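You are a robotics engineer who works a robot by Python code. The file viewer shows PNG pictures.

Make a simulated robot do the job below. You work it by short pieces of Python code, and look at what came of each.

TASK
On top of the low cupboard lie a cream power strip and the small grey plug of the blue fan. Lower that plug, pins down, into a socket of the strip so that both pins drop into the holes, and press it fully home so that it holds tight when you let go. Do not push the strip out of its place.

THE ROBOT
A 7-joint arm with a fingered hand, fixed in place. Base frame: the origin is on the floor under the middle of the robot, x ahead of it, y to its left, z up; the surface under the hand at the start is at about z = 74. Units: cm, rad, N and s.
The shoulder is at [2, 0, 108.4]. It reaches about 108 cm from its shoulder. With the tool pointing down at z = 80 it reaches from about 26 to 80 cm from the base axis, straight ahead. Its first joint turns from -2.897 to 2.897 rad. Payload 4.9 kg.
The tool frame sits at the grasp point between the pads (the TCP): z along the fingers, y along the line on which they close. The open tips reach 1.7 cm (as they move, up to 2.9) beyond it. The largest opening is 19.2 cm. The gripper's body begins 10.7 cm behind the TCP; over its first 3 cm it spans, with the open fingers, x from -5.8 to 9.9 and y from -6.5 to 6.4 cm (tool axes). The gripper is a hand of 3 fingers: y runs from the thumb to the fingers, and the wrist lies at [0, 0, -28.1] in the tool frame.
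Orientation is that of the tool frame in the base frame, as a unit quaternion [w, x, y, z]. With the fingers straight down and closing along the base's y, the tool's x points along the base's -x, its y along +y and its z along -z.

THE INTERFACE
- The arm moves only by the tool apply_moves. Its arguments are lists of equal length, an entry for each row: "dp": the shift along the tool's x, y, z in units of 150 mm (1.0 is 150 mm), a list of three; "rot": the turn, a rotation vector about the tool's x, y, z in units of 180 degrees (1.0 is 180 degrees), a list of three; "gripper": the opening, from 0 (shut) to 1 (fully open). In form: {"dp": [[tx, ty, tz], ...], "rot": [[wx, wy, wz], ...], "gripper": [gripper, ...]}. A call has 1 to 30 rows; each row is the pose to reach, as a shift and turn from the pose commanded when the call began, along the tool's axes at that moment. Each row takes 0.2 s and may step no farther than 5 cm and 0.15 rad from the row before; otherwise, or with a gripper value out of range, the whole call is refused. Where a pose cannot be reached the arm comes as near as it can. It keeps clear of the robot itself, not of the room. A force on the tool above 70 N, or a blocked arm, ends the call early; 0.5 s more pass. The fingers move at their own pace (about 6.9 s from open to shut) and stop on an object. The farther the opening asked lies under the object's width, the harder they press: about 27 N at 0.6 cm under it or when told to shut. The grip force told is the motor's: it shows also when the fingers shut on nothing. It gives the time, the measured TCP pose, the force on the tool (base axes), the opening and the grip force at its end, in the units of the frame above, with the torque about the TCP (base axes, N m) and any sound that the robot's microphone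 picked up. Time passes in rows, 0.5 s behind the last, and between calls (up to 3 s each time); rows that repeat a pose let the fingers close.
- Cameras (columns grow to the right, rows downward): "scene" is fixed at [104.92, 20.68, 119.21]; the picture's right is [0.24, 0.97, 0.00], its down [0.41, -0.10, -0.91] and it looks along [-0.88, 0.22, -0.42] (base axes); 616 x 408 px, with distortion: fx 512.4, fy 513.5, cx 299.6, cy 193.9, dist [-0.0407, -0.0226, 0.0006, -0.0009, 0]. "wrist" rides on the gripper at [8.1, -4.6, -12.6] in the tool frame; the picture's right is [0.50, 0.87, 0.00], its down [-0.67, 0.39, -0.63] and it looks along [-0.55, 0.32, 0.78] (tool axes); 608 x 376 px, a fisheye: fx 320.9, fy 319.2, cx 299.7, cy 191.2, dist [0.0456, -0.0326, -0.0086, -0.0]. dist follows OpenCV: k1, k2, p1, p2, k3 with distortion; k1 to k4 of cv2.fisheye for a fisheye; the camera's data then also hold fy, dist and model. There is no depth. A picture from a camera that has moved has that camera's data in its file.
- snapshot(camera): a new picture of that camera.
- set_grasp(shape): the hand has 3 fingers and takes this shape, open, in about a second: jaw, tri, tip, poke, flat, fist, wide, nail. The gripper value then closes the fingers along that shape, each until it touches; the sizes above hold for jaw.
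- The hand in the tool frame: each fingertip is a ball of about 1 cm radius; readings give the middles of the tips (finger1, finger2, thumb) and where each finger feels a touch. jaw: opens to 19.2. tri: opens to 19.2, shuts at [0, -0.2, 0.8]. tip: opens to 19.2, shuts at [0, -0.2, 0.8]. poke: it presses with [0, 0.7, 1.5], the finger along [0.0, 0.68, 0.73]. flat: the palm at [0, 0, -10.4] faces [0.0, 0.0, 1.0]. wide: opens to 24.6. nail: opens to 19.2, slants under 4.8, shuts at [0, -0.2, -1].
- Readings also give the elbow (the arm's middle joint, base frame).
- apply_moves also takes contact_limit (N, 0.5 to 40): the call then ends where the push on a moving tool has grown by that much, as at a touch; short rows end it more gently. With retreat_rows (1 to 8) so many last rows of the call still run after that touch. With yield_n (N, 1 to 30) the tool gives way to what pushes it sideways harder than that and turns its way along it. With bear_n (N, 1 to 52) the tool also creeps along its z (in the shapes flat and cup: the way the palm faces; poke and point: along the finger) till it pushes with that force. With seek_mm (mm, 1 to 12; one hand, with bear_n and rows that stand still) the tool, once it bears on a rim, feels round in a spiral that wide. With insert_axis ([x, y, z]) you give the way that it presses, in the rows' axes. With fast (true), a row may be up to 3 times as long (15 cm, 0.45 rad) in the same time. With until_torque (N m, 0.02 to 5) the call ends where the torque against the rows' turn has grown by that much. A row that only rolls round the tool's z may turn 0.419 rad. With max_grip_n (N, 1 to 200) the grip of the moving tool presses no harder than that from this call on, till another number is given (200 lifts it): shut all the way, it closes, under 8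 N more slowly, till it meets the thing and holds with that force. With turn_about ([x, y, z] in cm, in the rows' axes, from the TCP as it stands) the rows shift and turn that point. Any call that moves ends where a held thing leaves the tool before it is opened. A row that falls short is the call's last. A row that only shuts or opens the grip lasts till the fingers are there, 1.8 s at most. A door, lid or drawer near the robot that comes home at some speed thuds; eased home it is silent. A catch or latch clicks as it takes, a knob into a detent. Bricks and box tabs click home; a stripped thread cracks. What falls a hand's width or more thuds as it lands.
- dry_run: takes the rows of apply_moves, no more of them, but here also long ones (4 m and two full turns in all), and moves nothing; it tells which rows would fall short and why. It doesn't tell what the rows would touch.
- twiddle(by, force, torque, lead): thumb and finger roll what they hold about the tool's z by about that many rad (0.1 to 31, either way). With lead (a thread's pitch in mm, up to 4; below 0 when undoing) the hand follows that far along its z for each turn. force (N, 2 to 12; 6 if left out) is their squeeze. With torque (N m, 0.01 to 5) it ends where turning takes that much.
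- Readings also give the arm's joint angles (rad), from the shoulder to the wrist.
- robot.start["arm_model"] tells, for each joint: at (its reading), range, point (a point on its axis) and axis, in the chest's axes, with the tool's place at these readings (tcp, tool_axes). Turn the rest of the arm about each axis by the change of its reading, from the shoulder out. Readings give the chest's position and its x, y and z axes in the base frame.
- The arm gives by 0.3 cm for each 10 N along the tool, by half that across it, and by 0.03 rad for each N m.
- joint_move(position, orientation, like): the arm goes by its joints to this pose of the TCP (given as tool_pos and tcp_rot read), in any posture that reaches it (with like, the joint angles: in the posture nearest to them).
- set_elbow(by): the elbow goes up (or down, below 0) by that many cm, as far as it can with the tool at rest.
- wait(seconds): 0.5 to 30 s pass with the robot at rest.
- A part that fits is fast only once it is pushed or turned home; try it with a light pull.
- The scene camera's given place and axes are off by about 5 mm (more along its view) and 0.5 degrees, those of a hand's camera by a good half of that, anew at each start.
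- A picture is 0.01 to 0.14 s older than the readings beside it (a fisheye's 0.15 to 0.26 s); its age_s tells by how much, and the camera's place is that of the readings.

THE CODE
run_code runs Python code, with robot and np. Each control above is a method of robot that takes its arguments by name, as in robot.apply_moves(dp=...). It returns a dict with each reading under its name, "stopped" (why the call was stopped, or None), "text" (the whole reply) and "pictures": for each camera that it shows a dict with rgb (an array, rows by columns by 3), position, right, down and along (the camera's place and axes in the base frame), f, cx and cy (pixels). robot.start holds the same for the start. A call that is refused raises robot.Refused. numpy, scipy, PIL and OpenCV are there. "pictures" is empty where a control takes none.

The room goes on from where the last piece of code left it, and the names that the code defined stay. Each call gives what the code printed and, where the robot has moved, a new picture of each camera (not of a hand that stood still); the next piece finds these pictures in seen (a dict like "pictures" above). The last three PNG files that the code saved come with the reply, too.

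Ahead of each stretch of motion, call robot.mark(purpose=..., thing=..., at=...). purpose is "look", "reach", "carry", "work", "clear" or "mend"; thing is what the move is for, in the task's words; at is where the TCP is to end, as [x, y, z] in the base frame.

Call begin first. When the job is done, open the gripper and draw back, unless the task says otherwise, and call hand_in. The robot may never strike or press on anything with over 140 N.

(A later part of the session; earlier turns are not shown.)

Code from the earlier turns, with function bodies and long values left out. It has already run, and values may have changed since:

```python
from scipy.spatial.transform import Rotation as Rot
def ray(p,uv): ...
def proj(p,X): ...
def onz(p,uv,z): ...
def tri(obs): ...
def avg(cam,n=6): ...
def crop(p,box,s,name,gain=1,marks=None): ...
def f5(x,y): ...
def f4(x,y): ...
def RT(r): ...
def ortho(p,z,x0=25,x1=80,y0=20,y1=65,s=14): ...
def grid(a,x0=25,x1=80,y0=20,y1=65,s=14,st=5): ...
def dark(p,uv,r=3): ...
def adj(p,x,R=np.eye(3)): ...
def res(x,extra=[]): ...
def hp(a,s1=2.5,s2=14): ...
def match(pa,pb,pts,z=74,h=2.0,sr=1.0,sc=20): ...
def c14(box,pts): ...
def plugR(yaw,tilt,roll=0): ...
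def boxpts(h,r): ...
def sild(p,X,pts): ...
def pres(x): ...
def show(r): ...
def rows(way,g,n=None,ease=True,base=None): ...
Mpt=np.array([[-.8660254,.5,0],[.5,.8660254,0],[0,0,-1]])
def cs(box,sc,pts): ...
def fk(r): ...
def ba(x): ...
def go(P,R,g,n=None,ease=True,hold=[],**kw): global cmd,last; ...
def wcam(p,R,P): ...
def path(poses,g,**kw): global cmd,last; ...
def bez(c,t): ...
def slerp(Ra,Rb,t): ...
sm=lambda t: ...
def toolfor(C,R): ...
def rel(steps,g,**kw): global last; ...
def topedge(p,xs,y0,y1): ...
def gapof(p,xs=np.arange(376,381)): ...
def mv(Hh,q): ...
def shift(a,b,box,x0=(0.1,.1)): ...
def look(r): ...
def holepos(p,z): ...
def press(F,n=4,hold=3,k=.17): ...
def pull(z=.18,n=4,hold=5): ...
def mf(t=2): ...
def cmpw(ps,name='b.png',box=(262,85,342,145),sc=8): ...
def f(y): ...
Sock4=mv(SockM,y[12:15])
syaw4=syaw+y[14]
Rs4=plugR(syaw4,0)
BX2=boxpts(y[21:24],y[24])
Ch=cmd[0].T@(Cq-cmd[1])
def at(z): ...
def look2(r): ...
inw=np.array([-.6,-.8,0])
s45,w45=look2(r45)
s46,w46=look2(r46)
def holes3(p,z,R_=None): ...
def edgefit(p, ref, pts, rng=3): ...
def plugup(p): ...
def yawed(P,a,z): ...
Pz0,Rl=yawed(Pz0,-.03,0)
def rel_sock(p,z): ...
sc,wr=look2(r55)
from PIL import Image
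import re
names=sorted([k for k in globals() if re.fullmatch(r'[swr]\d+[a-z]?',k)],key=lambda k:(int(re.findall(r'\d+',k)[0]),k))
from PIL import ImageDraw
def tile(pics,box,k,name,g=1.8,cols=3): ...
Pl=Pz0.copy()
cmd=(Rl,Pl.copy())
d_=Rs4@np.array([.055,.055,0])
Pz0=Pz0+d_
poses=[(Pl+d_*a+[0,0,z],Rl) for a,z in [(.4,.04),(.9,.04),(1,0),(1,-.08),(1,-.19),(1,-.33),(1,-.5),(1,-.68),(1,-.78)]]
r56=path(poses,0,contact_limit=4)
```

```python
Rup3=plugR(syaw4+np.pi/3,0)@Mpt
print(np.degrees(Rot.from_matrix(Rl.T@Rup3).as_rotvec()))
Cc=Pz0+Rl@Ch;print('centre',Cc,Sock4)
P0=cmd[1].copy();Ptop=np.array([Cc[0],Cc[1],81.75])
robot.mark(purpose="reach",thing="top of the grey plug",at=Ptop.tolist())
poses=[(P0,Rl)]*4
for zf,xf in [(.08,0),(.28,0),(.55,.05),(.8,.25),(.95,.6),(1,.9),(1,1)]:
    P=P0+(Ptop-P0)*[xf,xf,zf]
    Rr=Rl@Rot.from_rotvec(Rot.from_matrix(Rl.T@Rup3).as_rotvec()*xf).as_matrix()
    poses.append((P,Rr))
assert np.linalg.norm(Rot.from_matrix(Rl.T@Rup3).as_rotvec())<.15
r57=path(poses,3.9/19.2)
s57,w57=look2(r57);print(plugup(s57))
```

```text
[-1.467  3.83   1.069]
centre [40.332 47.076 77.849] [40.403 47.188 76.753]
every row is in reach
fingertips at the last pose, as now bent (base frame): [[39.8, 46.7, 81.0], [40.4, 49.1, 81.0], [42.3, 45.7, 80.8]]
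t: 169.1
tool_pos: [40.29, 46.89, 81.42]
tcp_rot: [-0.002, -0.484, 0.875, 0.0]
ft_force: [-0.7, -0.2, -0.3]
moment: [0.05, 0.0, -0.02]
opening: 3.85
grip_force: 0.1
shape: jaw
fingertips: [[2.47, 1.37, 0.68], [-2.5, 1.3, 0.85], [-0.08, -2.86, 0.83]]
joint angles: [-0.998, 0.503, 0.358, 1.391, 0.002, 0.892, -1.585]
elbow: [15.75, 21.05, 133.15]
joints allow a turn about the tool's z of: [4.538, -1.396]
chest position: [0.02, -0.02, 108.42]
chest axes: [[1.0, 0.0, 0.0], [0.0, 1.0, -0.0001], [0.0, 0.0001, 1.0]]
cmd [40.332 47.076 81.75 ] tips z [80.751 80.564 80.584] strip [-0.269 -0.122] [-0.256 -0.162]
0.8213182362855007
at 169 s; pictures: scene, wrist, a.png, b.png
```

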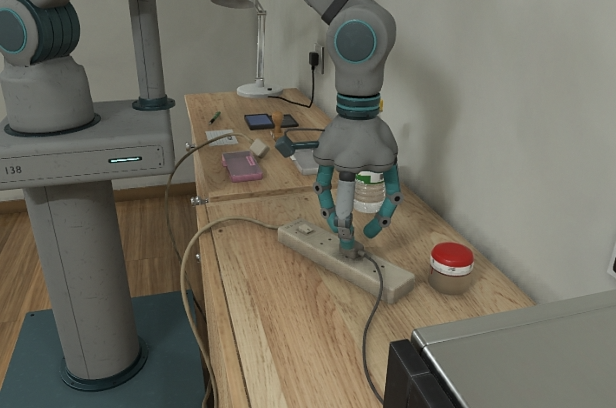

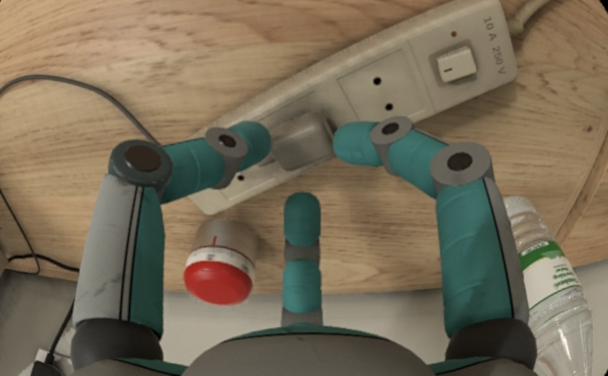

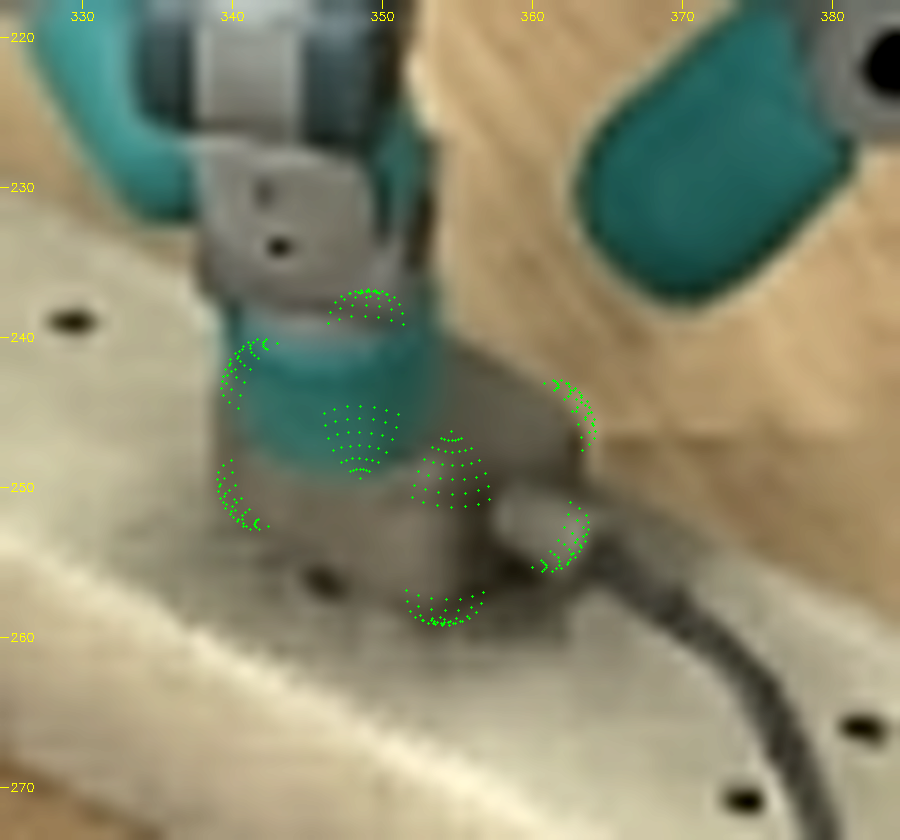

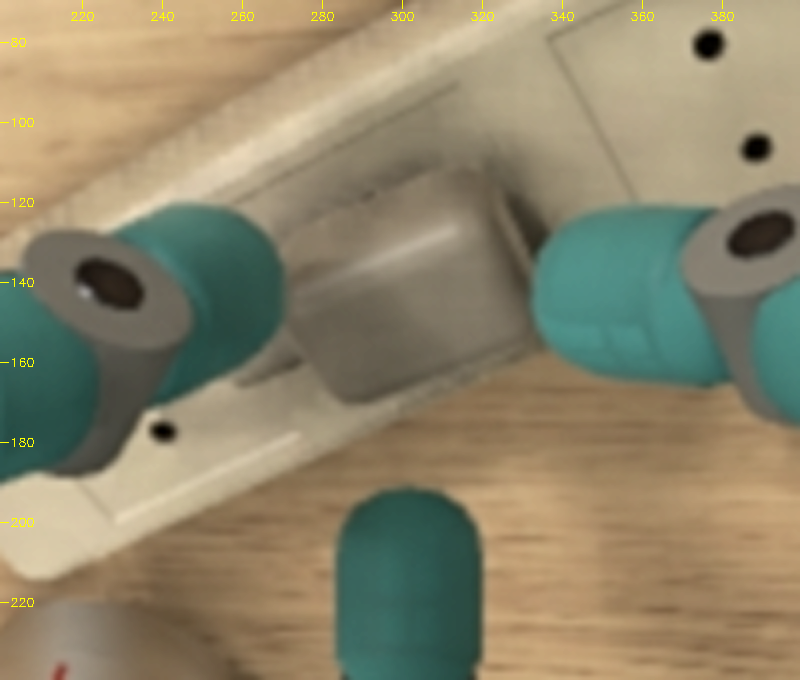

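```python
tile([('s45',s45),('s46',s46),('s57',s57)],(332,228,376,268),11,'a.png',cols=3)
R_,P_=RT(r57)
v=wcam(w57,R_,P_)
crop(w57,(240,95,350,185),10,'b.png',1.5,proj(v,BX2@Rs4.T+Sock4+[0,0,1.11]))
crop(w57,(240,95,350,185),10,'c.png',1.5)
```

```text
at 169 s; pictures: a.png, b.png, c.png
```

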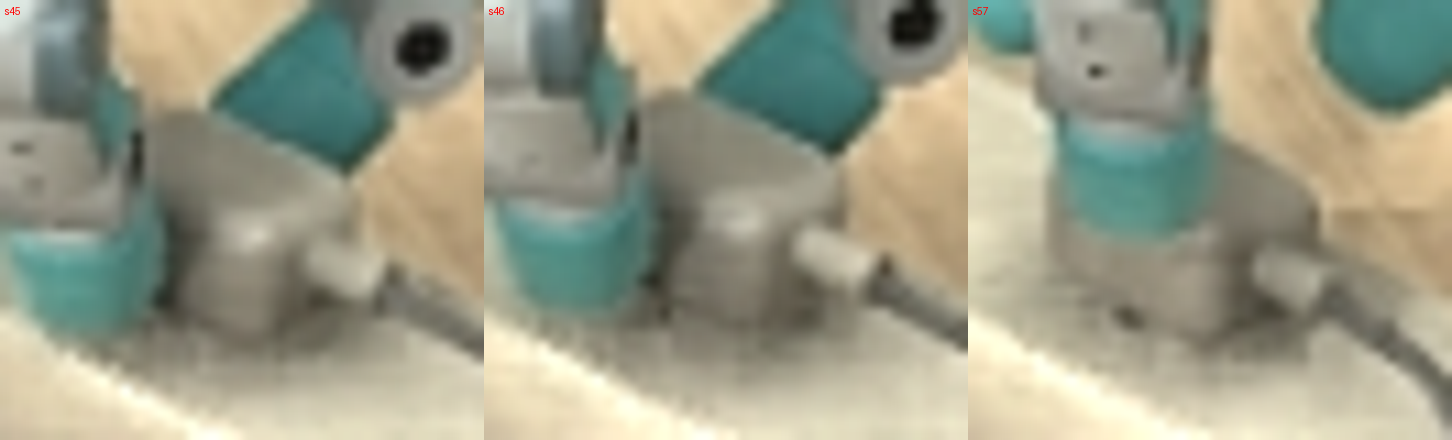

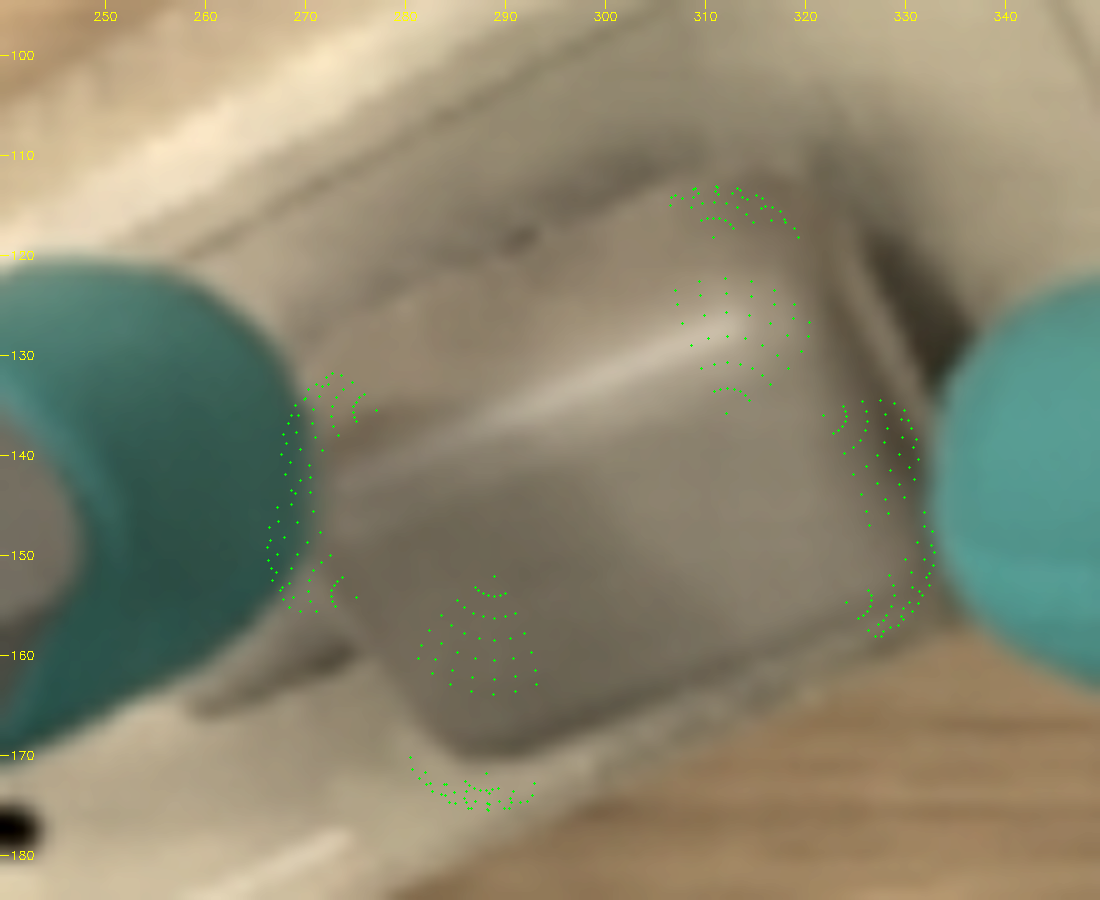

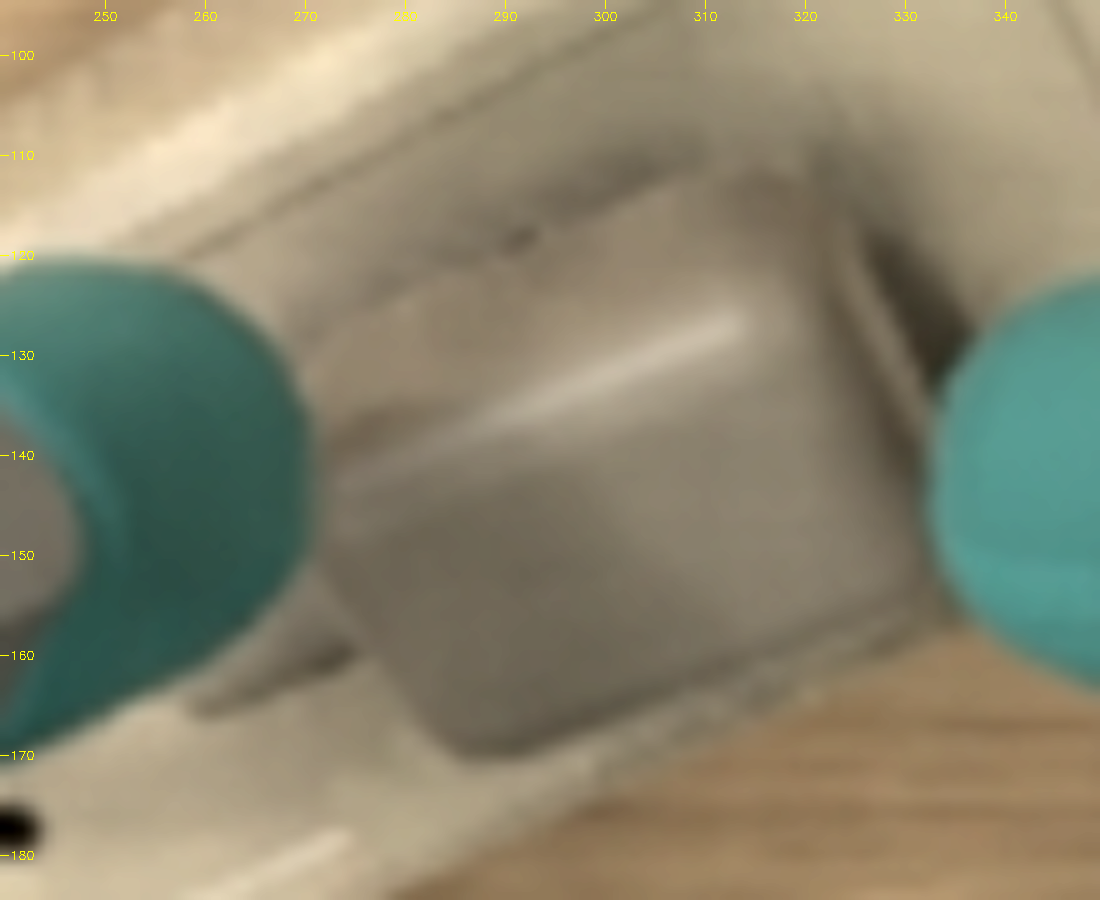

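```python
P0=cmd[1].copy();Pc_=np.array([40.42,47.26,81.05])
robot.mark(purpose="work",thing="grey plug, pressed fully home",at=(Pc_+[0,0,-.3]).tolist())
poses=[(P0+(Pc_-P0)*[a,a,b],Rup3) for a,b in [(.15,0),(.35,0),(.55,0),(.75,.02),(.9,.06),(1,.12),(1,.22),(1,.38),(1,.62),(1,1)]]
dv=(inw*.33+[0,0,-1])*2.2
poses+=[(Pc_+dv*t,Rup3) for t in [.14,.32,.52,.72,.88,.97,1,1,1,1]]
r58=path(poses,0,max_grip_n=200)
s58,w58=look2(r58)
```

```text
every row is in reach
fingertips at the last pose, as now bent (base frame): [[37.5, 45.2, 77.9], [40.1, 49.4, 77.9], [42.4, 45.0, 77.8]]
t: 174.5
tool_pos: [40.47, 47.23, 80.79]
tcp_rot: [0.009, -0.485, 0.875, 0.004]
ft_force: [1.7, 0.7, 35.7]
mean force: [0.61, 1.2, 36.66]
moment: [-0.08, 0.0, 0.01]
opening: 0.02
grip_force: 26.7
shape: jaw
fingertips: [[0.71, 0.52, 0.7], [-0.66, 0.59, 0.72], [-0.02, -0.77, 0.71]]
joint angles: [-1.0, 0.504, 0.367, 1.395, -0.002, 0.857, -1.581]
elbow: [15.46, 21.16, 132.93]
joints allow a turn about the tool's z of: [4.538, -1.396]
chest position: [-0.01, -0.05, 108.42]
chest axes: [[1.0, 0.0, 0.0003], [0.0, 1.0, 0.0003], [-0.0003, -0.0003, 1.0]]
cmd [39.984 46.679 78.85 ] tips z [80.075 80.082 80.082] strip [-0.174 -0.143] [-0.23  -0.109]
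at 175 s; pictures: scene, wrist, a.png, b.png
```

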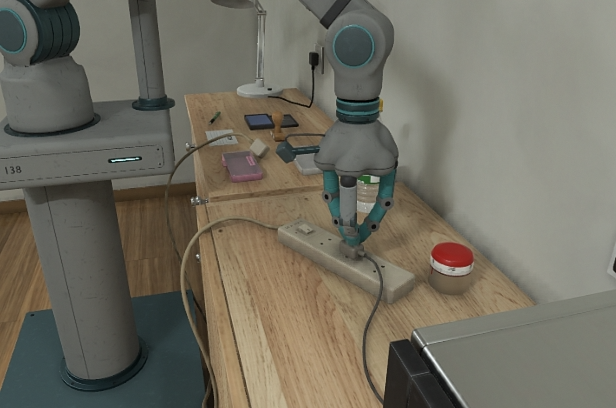

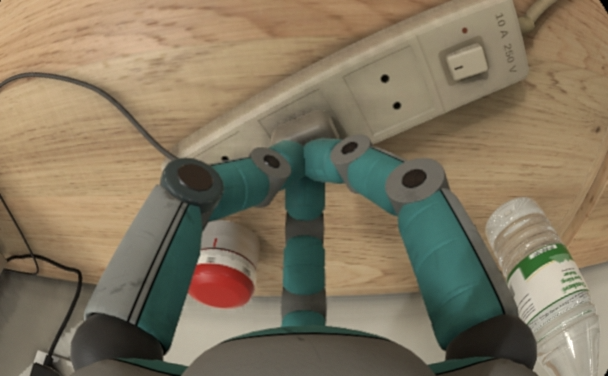

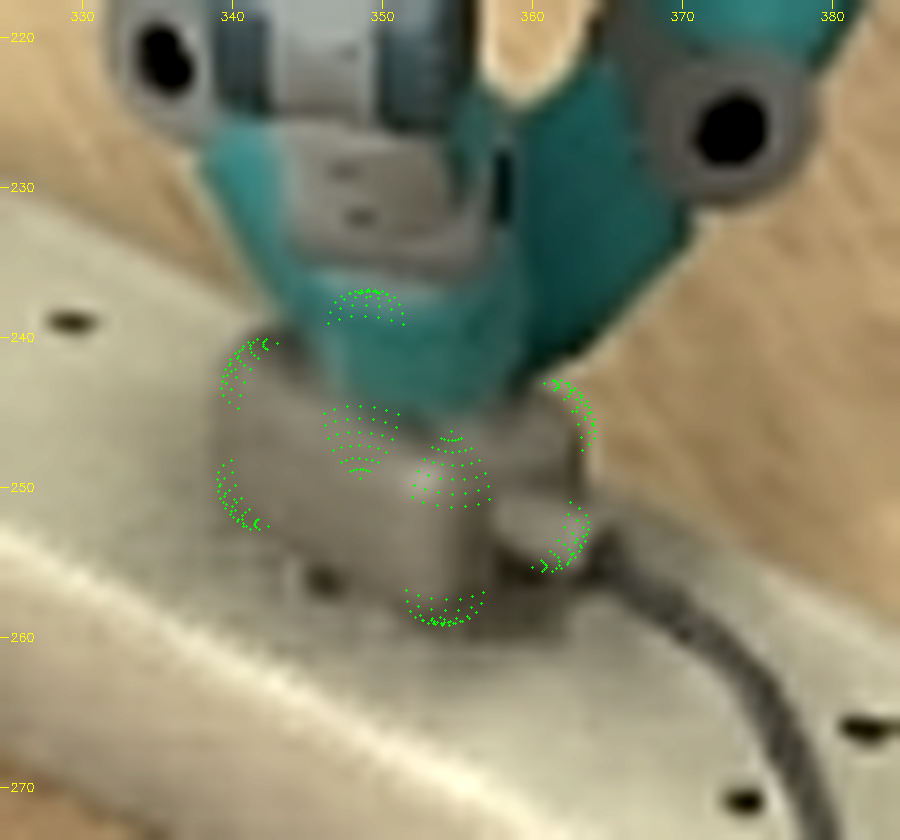

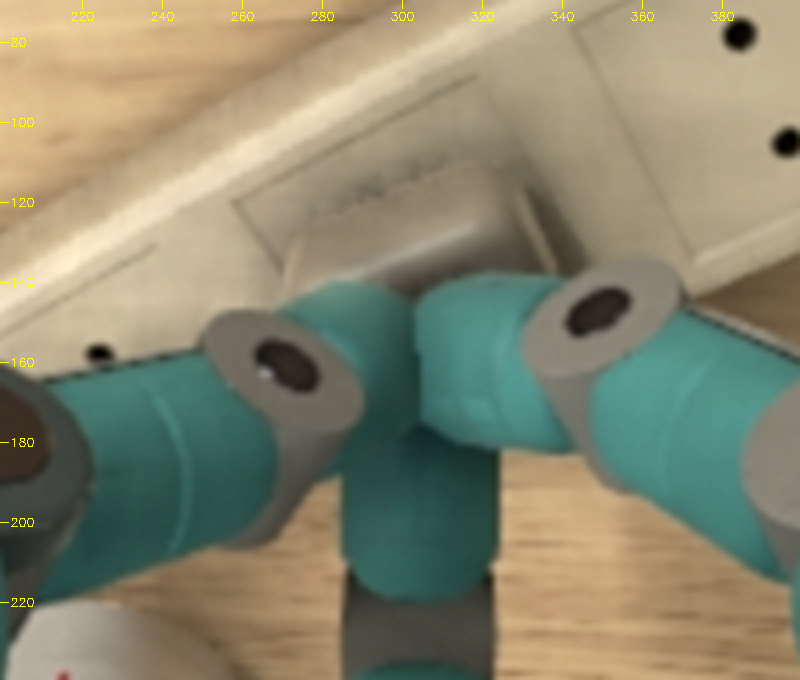

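```python
print(r57['text'][-200:]);print(r58['text'][-200:])
print('relief',shift(s57,s58,(356,247,372,261)))
print('near side',shift(s57,s58,(337,251,356,261)))
print('cord',shift(s57,s58,(366,256,386,300)))
tile([('s57',s57),('s58',s58)],(332,228,376,268),15,'a.png',cols=2)
for k in (39,40,41): print(globals()[f'r{k}']['text'])
```

```text
5]
elbow: [15.75, 21.05, 133.15]
joints allow a turn about the tool's z of: [4.538, -1.396]
chest position: [0.02, -0.02, 108.42]
chest axes: [[1.0, 0.0, 0.0], [0.0, 1.0, -0.0001], [0.0, 0.0001, 1.0]]
: [15.46, 21.16, 132.93]
joints allow a turn about the tool's z of: [4.538, -1.396]
chest position: [-0.01, -0.05, 108.42]
chest axes: [[1.0, 0.0, 0.0003], [0.0, 1.0, 0.0003], [-0.0003, -0.0003, 1.0]]
relief [0.064 0.202]
near side [ 0.231 -0.053]
cord [0.022 0.063]
t: 115.5
tool_pos: [41.25, 47.48, 78.87]
tcp_rot: [-0.001, 0.874, 0.485, -0.001]
ft_force: [-0.2, 0.7, -0.4]
moment: [0.0, 0.01, -0.02]
opening: 4.19
grip_force: 0.0
shape: jaw
fingertips: [[2.66, 1.55, 0.66], [-2.67, 1.6, 0.76], [0.01, -3.17, 0.8]]
joint angles: [-0.99, 0.578, 0.34, 1.356, 0.005, 0.867, 1.545]
elbow: [16.54, 22.35, 131.4]
joints allow a turn about the tool's z of: [1.396, -4.538]
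chest position: [0.02, -0.02, 108.42]
chest axes: [[1.0, 0.0, 0.0], [0.0, 1.0, -0.0001], [0.0, 0.0001, 1.0]]
t: 116.6
tool_pos: [41.25, 47.49, 78.89]
tcp_rot: [-0.001, 0.874, 0.485, -0.001]
ft_force: [-1.1, 0.0, 0.4]
mean force: [-0.21, -0.11, 0.31]
moment: [0.0, -0.01, 0.01]
opening: 2.62
grip_force: 0.2
shape: jaw
fingertips: [[1.39, 0.85, 0.78], [-2.17, 1.31, 0.87], [-0.02, -2.65, 0.8]]
touch: [-, [-1.85, 0.5, 0.78], [-0.32, -1.8, 0.75]]
joint angles: [-0.99, 0.578, 0.34, 1.356, 0.005, 0.867, 1.545]
elbow: [16.54, 22.35, 131.4]
joints allow a turn about the tool's z of: [1.396, -4.538]
chest position: [0.03, -0.02, 108.42]
chest axes: [[1.0, 0.0, -0.0001], [0.0, 1.0, -0.0001], [0.0001, 0.0001, 1.0]]
t: 118.7
tool_pos: [41.33, 47.52, 79.28]
tcp_rot: [-0.001, 0.874, 0.485, -0.001]
ft_force: [0.1, -0.2, -1.4]
mean force: [-0.03, 0.02, -0.63]
moment: [0.01, -0.03, -0.02]
opening: 2.33
grip_force: 12.0
shape: jaw
fingertips: [[0.52, 0.4, 0.54], [-1.9, 1.18, 0.69], [0.04, -2.38, 0.73]]
touch: [[-0.04, 0.04, 0.74], [-1.6, 0.47, 0.67], [-0.3, -1.74, 0.73]]
joint angles: [-0.988, 0.576, 0.339, 1.356, 0.005, 0.871, 1.545]
elbow: [16.45, 22.21, 131.15]
joints allow a turn about the tool's z of: [1.396, -4.538]
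chest position: [0.03, -0.02, 108.42]
chest axes: [[1.0, 0.0, -0.0001], [0.0, 1.0, -0.0001], [0.0001, 0.0001, 1.0]]
at 175 s; pictures: a.png
```

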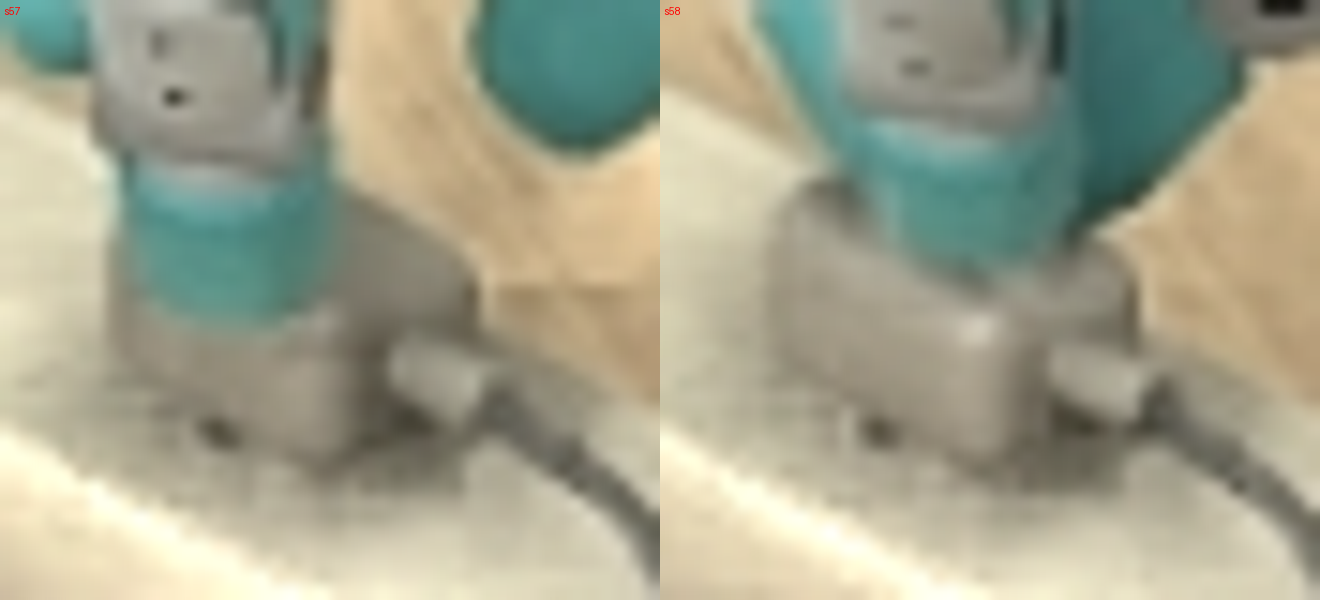

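```python
P0=cmd[1].copy()
Pg=np.array([40.42,47.26,79.1])+Rs4@np.array([-1.3,0,0])
robot.mark(purpose="reach",thing="grey plug, for a light pull",at=Pg.tolist())
poses=[(Pc_+dv*t,Rup3) for t in [.88,.62,.32,.06]]+[(Pc_+[0,0,.25],Rup3)]
g=[0]*5
Pa=Pc_+[0,0,.25]
for a,z in [(0,.25),(.04,.36),(.12,.4),(.25,.4),(.45,.36),(.65,.28),(.85,.12),(.97,-.15),(1,-.6),(1,-1.2),(1,-1.8),(1,-2.12),(1,-2.2)]:
    P=Pa+(Pg-Pa)*[a,a,0]+[0,0,z];poses.append((P,Rup3));g.append(4.2/19.2)
r59=path(poses,g)
s59,w59=look2(r59)
print('relief',shift(s58,s59,(356,247,372,261)))
```

```text
every row is in reach
fingertips at the last pose, as now bent (base frame): [[38.5, 46.2, 78.2], [39.2, 47.3, 78.2], [39.9, 46.1, 78.2]]
t: 178.3
tool_pos: [39.35, 46.44, 78.9]
tcp_rot: [-0.001, -0.484, 0.875, 0.0]
ft_force: [-0.4, -0.3, 0.2]
moment: [-0.03, -0.03, 0.02]
opening: 3.99
grip_force: 0.0
shape: jaw
fingertips: [[2.58, 1.54, 0.82], [-2.63, 1.41, 0.77], [-0.04, -2.98, 0.77]]
joint angles: [-1.009, 0.508, 0.387, 1.414, 0.002, 0.836, -1.574]
elbow: [15.45, 21.63, 132.22]
joints allow a turn about the tool's z of: [4.538, -1.396]
chest position: [0.02, -0.02, 108.42]
chest axes: [[1.0, 0.0, 0.0], [0.0, 1.0, -0.0001], [0.0, 0.0001, 1.0]]
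cmd [39.269 46.655 79.1  ] tips z [78.086 78.127 78.127] strip [-0.6   -0.162] [-0.575 -0.208]
relief [-0.177 -0.248]
at 178 s; pictures: scene, wrist, a.png, b.png
```

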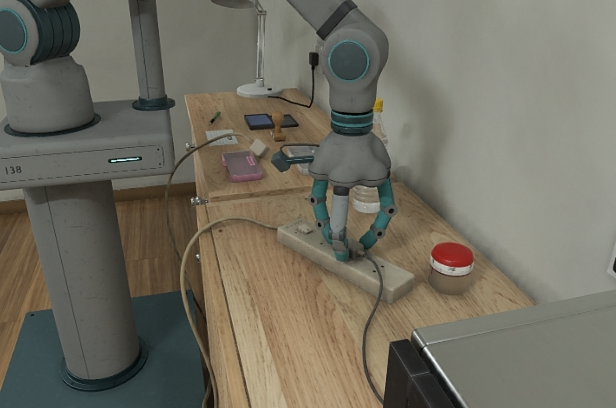

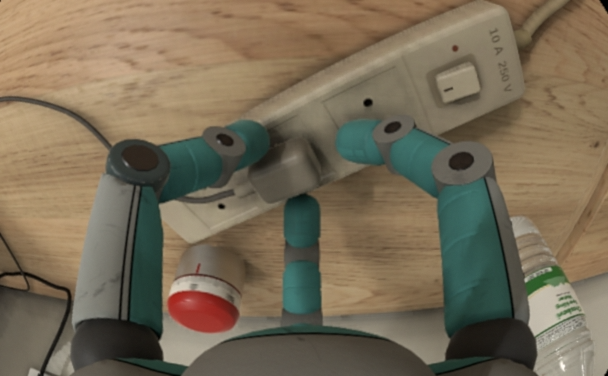

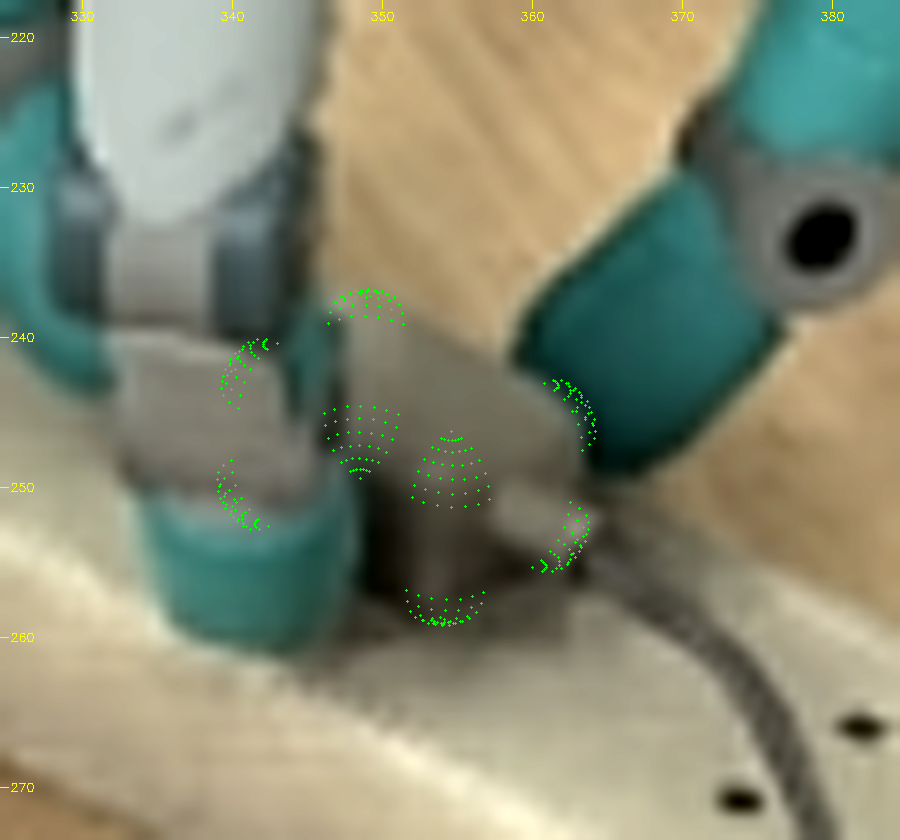

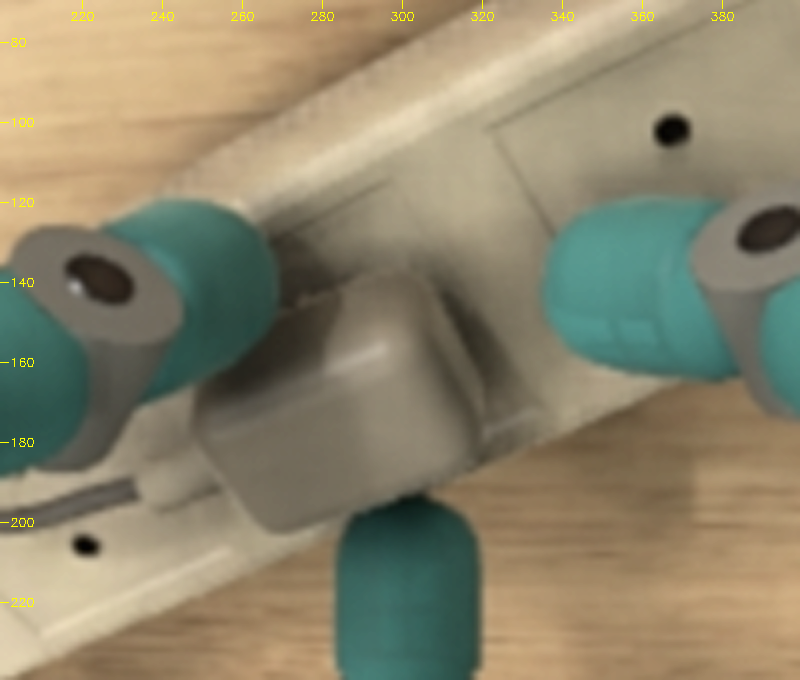

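```python
robot.mark(purpose="work",thing="grey plug, light pull to check that it holds",at=(Pg+[0,0,.2]).tolist())
r60=path([(Pg,Rup3)]*12,0,max_grip_n=6)
s60,w60=look2(r60)
print('relief',shift(s59,s60,(356,247,372,261)),'wrist plug',shift(w59,w60,(232,178,285,208)),'wrist strip',shift(w59,w60,(420,40,500,110)))
```

```text
every row is in reach
fingertips at the last pose, as now bent (base frame): [[36.6, 45.1, 78.1], [39.4, 49.6, 78.1], [41.8, 44.9, 78.1]]
t: 181.9
tool_pos: [39.26, 46.52, 78.82]
tcp_rot: [0.0, -0.484, 0.875, 0.0]
ft_force: [0.2, 0.9, 0.0]
mean force: [0.25, 0.11, -0.01]
moment: [-0.01, 0.02, 0.02]
opening: 2.56
grip_force: 5.9
shape: jaw
fingertips: [[1.29, 0.71, 0.71], [-2.01, 1.21, 0.79], [0.06, -2.4, 0.75]]
touch: [[0.63, 0.28, 0.71], [-1.59, 0.47, 0.78], [-0.34, -1.74, 0.73]]
joint angles: [-1.009, 0.508, 0.387, 1.412, 0.002, 0.834, -1.574]
elbow: [15.45, 21.63, 132.22]
joints allow a turn about the tool's z of: [4.538, -1.396]
chest position: [0.02, -0.02, 108.42]
chest axes: [[1.0, 0.0, 0.0], [0.0, 1.0, -0.0001], [0.0001, 0.0001, 1.0]]
cmd [39.269 46.655 79.1  ] tips z [78.11 78.03 78.07] strip [-0.588 -0.185] [-0.584 -0.228]
relief [ 0.313 -0.639] wrist plug [ 19.679 -12.379] wrist strip [1.234 0.63 ]
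at 182 s; pictures: scene, wrist, a.png, b.png
```

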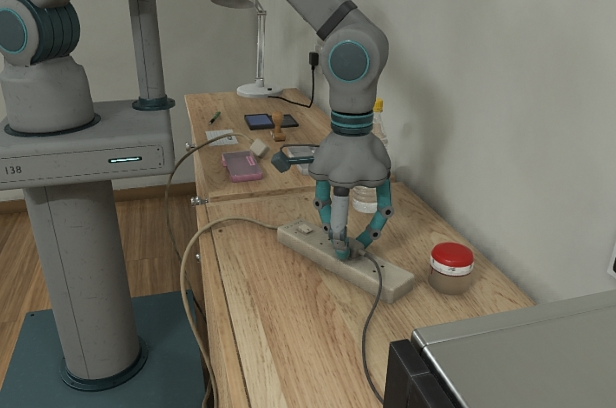

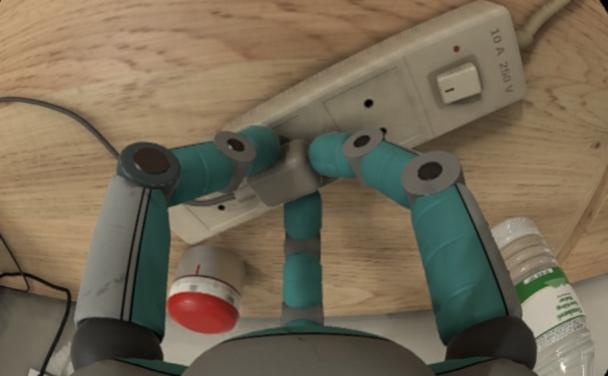

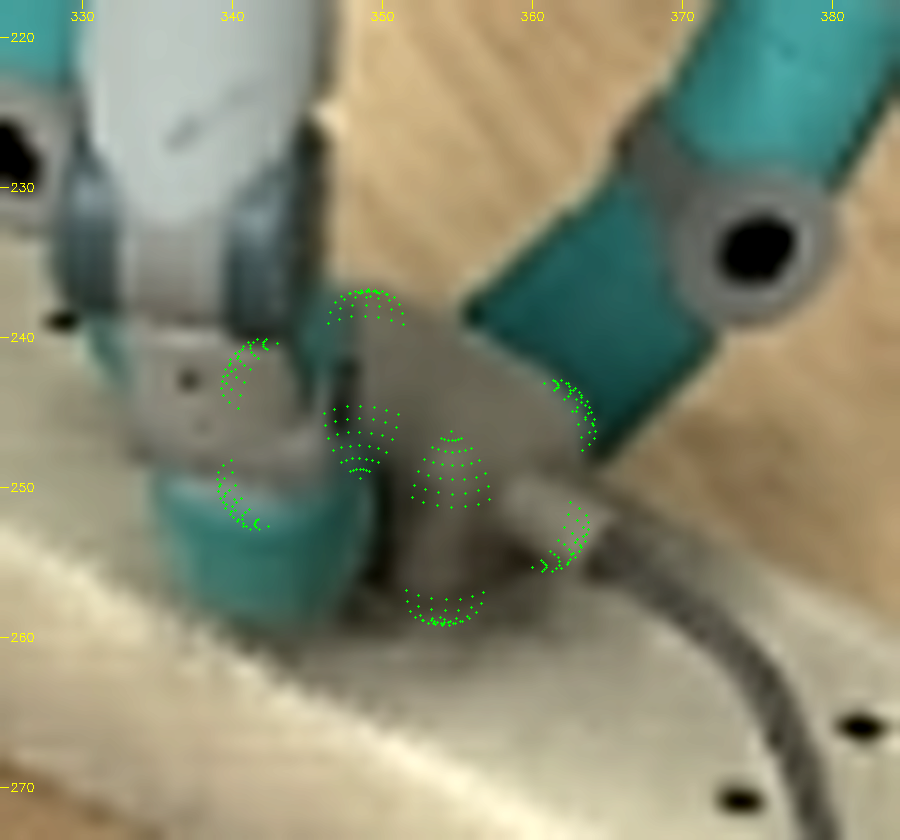

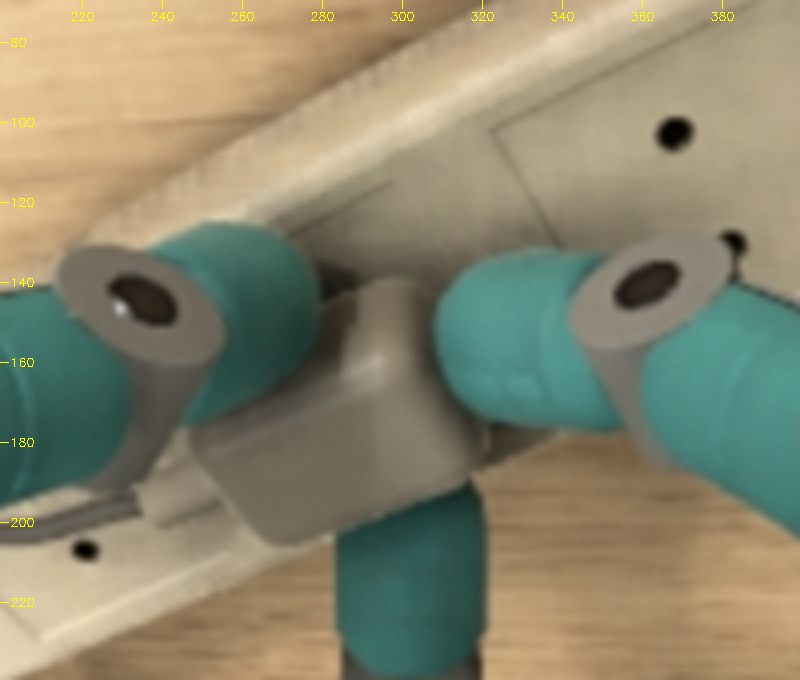

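```python
r61=path([(Pg+[0,0,z],Rup3) for z in [.05,.14,.24,.3,.3,.3,.3,.3]],0,contact_limit=4)
s61,w61=look2(r61)
print('relief',shift(s60,s61,(356,247,372,261)),'hand',shift(s60,s61,(315,130,385,180)))
```

```text
every row is in reach
fingertips at the last pose, as now bent (base frame): [[38.0, 45.8, 78.5], [39.3, 48.8, 78.4], [41.3, 45.2, 78.5]]
t: 183.7
tool_pos: [39.39, 46.61, 79.12]
tcp_rot: [0.0, -0.484, 0.875, 0.0]
ft_force: [0.3, -0.3, -0.8]
mean force: [0.03, 0.16, -0.36]
moment: [-0.02, -0.01, -0.01]
opening: 2.56
grip_force: 5.7
shape: jaw
fingertips: [[1.29, 0.71, 0.71], [-2.01, 1.21, 0.79], [0.06, -2.4, 0.75]]
touch: [[0.52, 0.34, 0.71], [-1.67, 0.52, 0.89], [-0.41, -1.8, 0.72]]
joint angles: [-1.009, 0.504, 0.386, 1.414, 0.002, 0.84, -1.574]
elbow: [15.38, 21.34, 132.49]
joints allow a turn about the tool's z of: [4.538, -1.396]
chest position: [0.02, -0.02, 108.42]
chest axes: [[1.0, 0.0, 0.0], [0.0, 1.0, -0.0001], [0.0, 0.0001, 1.0]]
cmd [39.269 46.655 79.4  ] tips z [78.41 78.33 78.37] strip [-0.492 -0.237] [-0.582 -0.223]
relief [ 0.044 -1.401] hand [ 0.188 -1.924]
at 184 s; pictures: scene, wrist, a.png, b.png
```

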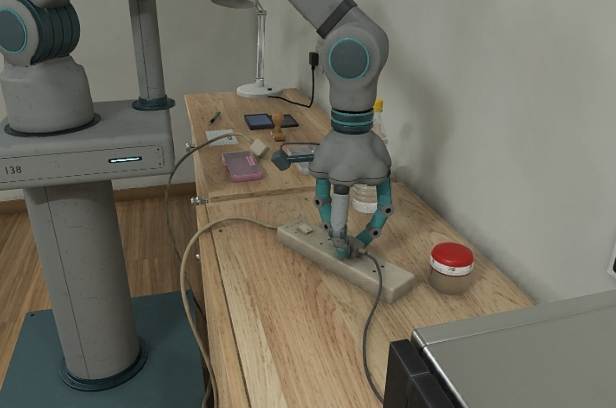

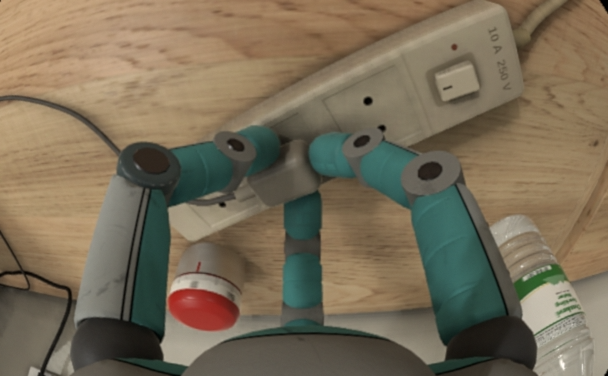

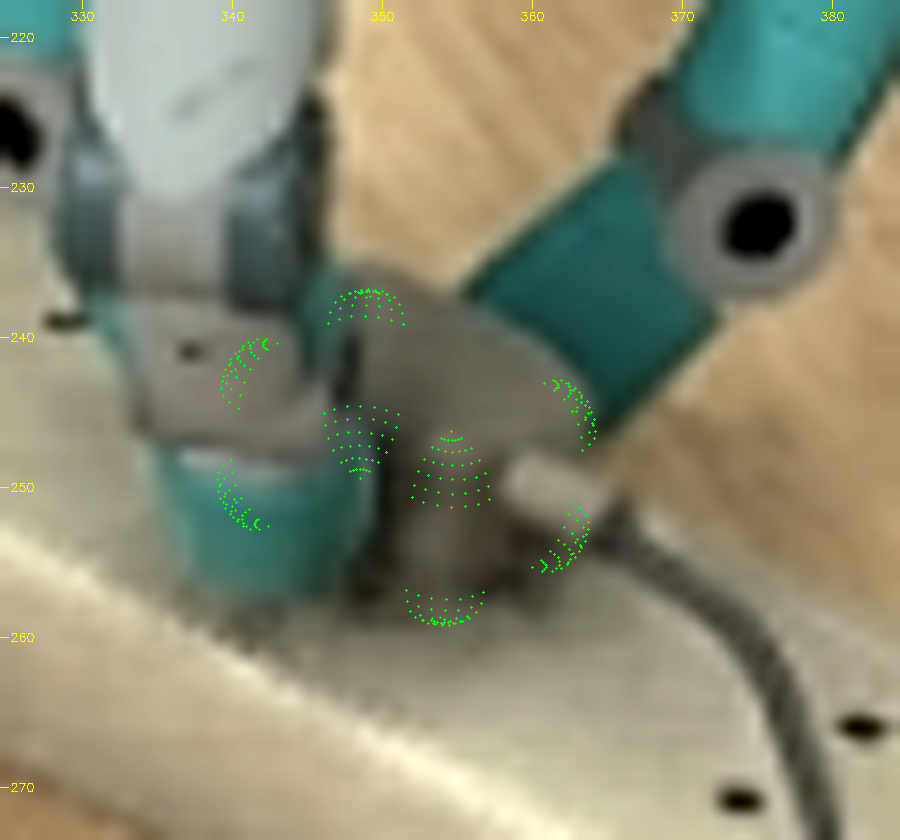

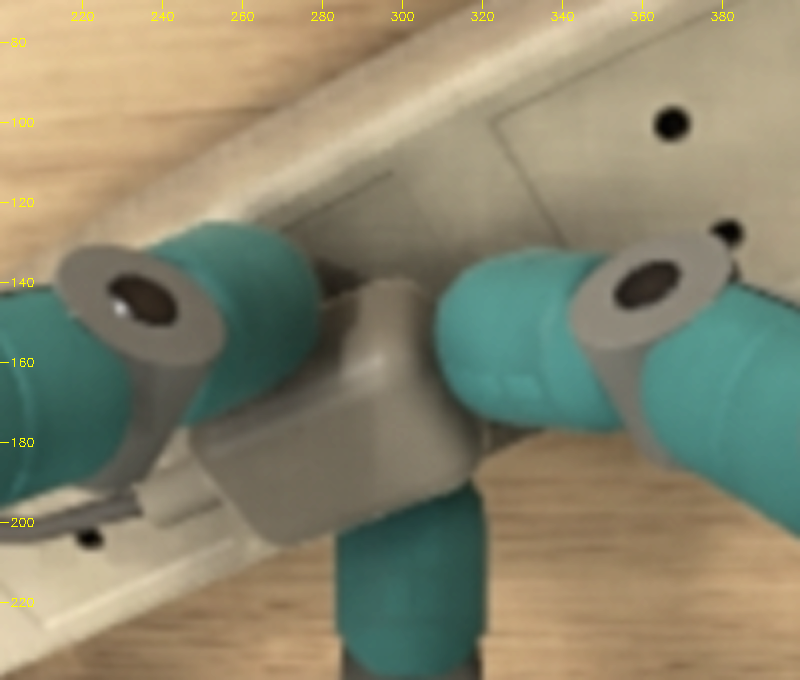

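```python
for k in names:
    if k[0]=='r' and int(re.findall(r'\d+',k)[0])<40 and isinstance(globals()[k],dict):
        r=globals()[k];print(k,r.get('t'),r['tool_pos'],r['tcp_rot'],r.get('mean force',r.get('mean_force',r['ft_force'])),r['opening'],r['grip_force'],r['stopped'] and r['stopped'][:120])
tile([(f'w{i}',globals()[f'w{i}']) for i in (0,1,2,3,4,5)],(190,70,410,240),2,'a.png',g=1.4,cols=3)
tile([(f's{i}',globals()[f's{i}']) for i in (0,1,4,5,6,7,8,9,10)],(200,180,440,380),2,'b.png',g=1.4,cols=3)
```

```text
r1 5.3 [58.63, 38.3, 82.15] [0.162, -0.139, 0.969, 0.127] [0.2, 0.5, -0.9] 5.13 0.0 None
r2 8.9 [60.15, 39.77, 77.51] [0.162, -0.139, 0.969, 0.127] [0.16, -0.09, 0.6] 2.71 26.8 None
r3 13.3 [46.67, 50.35, 80.93] [-0.077, -0.016, 0.995, -0.059] [-0.4, -0.1, 0.0] 2.75 18.9 None
r4 15.8 [46.48, 50.28, 79.28] [-0.083, 0.032, 0.995, -0.051] [0.5, 0.2, -0.4] 2.75 18.7 None
r5 18.8 [46.61, 50.38, 78.48] [-0.084, 0.03, 0.995, -0.049] [0.5, -1.1, 12.0] 2.77 27.4 None
r6 20.6 [46.79, 50.46, 78.23] [-0.084, 0.029, 0.995, -0.051] [-4.32, -4.13, 27.45] 2.86 27.3 None
r7 22.2 [46.6, 50.45, 78.43] [-0.082, 0.032, 0.995, -0.051] [1.9, 0.2, 2.3] 3.44 0.0 None
r8 24.9 [46.64, 50.4, 78.99] [-0.082, 0.032, 0.995, -0.052] [-0.01, -0.07, -0.38] 2.41 23.9 None
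r9 27.3 [46.75, 50.44, 78.45] [-0.084, 0.031, 0.995, -0.051] [-0.6, -2.4, 22.6] 2.62 26.9 None
r10 30.8 [45.12, 49.52, 81.57] [-0.004, 0.02, 1.0, 0.001] [0.0, 0.7, -0.5] 0.02 2.9 None
r11 33.6 [45.11, 49.82, 80.85] [0.001, 0.02, 1.0, 0.004] [-5.8, -4.2, 32.3] 0.02 26.6 None
r12 34.9 [45.1, 49.83, 80.85] [0.002, 0.02, 1.0, 0.007] [-6.8, -7.15, 46.2] 0.02 27.7 None
r13 38.5 [46.3, 50.33, 79.11] [-0.001, 0.019, 1.0, 0.003] [0.3, -0.4, 1.2] 4.29 0.0 None
r14 40.6 [46.3, 50.3, 79.09] [-0.001, 0.019, 1.0, 0.003] [0.08, -0.08, 0.06] 2.23 7.0 None
r15 41.9 [46.36, 50.37, 79.29] [0.0, 0.019, 1.0, 0.003] [0.05, -0.32, -0.94] 2.19 6.9 None
r16 43.8 [46.34, 50.38, 81.5] [0.0, 0.019, 1.0, 0.003] [-0.28, 0.02, 0.02] 2.2 13.7 None
r17 46.5 [46.81, 50.43, 80.34] [-0.031, 0.006, 0.999, -0.027] [-0.4, 0.6, 1.3] 2.28 18.0 stopped in row 11: the force on the tool changed by as much as was asked; the commanded pose now lies on the row's line,
r18 48.7 [46.64, 50.49, 80.17] [-0.037, 0.021, 0.999, -0.025] [0.4, 0.0, 0.9] 2.3 20.5 stopped in row 8: the force on the tool changed by as much as was asked; the commanded pose now lies on the row's line, 
r19 51.6 [46.79, 50.53, 78.77] [-0.037, 0.021, 0.999, -0.025] [-0.43, -0.26, -0.01] 2.35 13.8 None
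r20 53.1 [46.78, 50.55, 78.68] [-0.037, 0.021, 0.999, -0.025] [-0.96, 0.03, 5.18] 2.36 20.6 None
r21 54.4 [46.75, 50.59, 78.6] [-0.035, 0.021, 0.999, -0.025] [-1.41, -1.69, 13.98] 2.45 19.7 None
r22 56.7 [46.81, 50.6, 78.62] [-0.037, 0.02, 0.999, -0.025] [-0.16, -0.07, -0.41] 2.41 14.0 None
r23 58.8 [46.72, 50.59, 78.39] [-0.036, 0.019, 0.999, -0.024] [0.22, -2.3, 21.21] 2.5 20.6 None
r24 61.1 [46.81, 50.56, 78.64] [-0.037, 0.02, 0.999, -0.025] [-0.26, -0.01, -0.33] 2.34 13.8 None
r25 62.6 [46.83, 50.52, 78.9] [-0.037, 0.02, 0.999, -0.025] [-0.27, 0.01, -0.59] 2.34 14.2 None
r26 65.5 [41.97, 47.81, 80.99] [-0.037, 0.02, 0.999, -0.025] [0.3, -0.8, -0.4] 2.34 13.7 None
r27 67.5 [42.08, 47.94, 80.18] [-0.037, 0.02, 0.999, -0.025] [0.2, 0.2, 0.9] 2.34 17.8 stopped in row 7: the force on the tool changed by as much as was asked; the commanded pose now lies on the row's line, 
r28 70.4 [41.79, 47.83, 78.76] [-0.037, 0.02, 0.999, -0.025] [0.35, 0.18, 0.19] 2.28 13.7 None
r29 71.9 [41.79, 47.92, 78.46] [-0.037, 0.02, 0.999, -0.025] [0.64, -1.28, 7.47] 2.34 20.3 None
r30 73.8 [41.96, 47.87, 78.73] [-0.037, 0.02, 0.999, -0.025] [0.23, -0.03, -0.48] 2.29 14.3 None
r31 90.9 [42.04, 47.84, 78.43] [-0.038, 0.02, 0.999, -0.024] [0.05, -0.35, 4.71] 2.39 20.1 None
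r32 92.9 [41.98, 47.95, 78.46] [-0.036, 0.02, 0.999, -0.027] [-3.48, -2.44, 32.16] 2.47 20.1 None
r33 95.2 [41.76, 47.68, 78.81] [-0.037, 0.02, 0.999, -0.026] [0.04, 0.14, -0.42] 2.34 14.0 None
r34 99.2 [41.83, 47.76, 79.4] [-0.037, 0.02, 0.999, -0.026] [0.14, -0.01, -0.5] 2.34 14.3 None
r35 100.7 [41.92, 47.86, 78.54] [-0.038, 0.02, 0.999, -0.027] [0.2, -0.1, 2.3] 2.34 13.8 None
r36 107.0 [40.12, 46.8, 81.54] [-0.002, 0.873, 0.487, 0.001] [-0.6, 0.3, 0.1] 0.01 3.1 None
r37 109.5 [39.87, 46.87, 80.87] [-0.005, 0.873, 0.488, 0.007] [-0.47, -3.15, 38.18] 0.01 27.0 None
r38 111.4 [39.87, 46.85, 80.85] [-0.009, 0.874, 0.486, 0.009] [-2.11, -1.88, 60.46] 0.01 26.5 None
r39 115.5 [41.25, 47.48, 78.87] [-0.001, 0.874, 0.485, -0.001] [-0.2, 0.7, -0.4] 4.19 0.0 None
at 184 s; pictures: a.png, b.png
```

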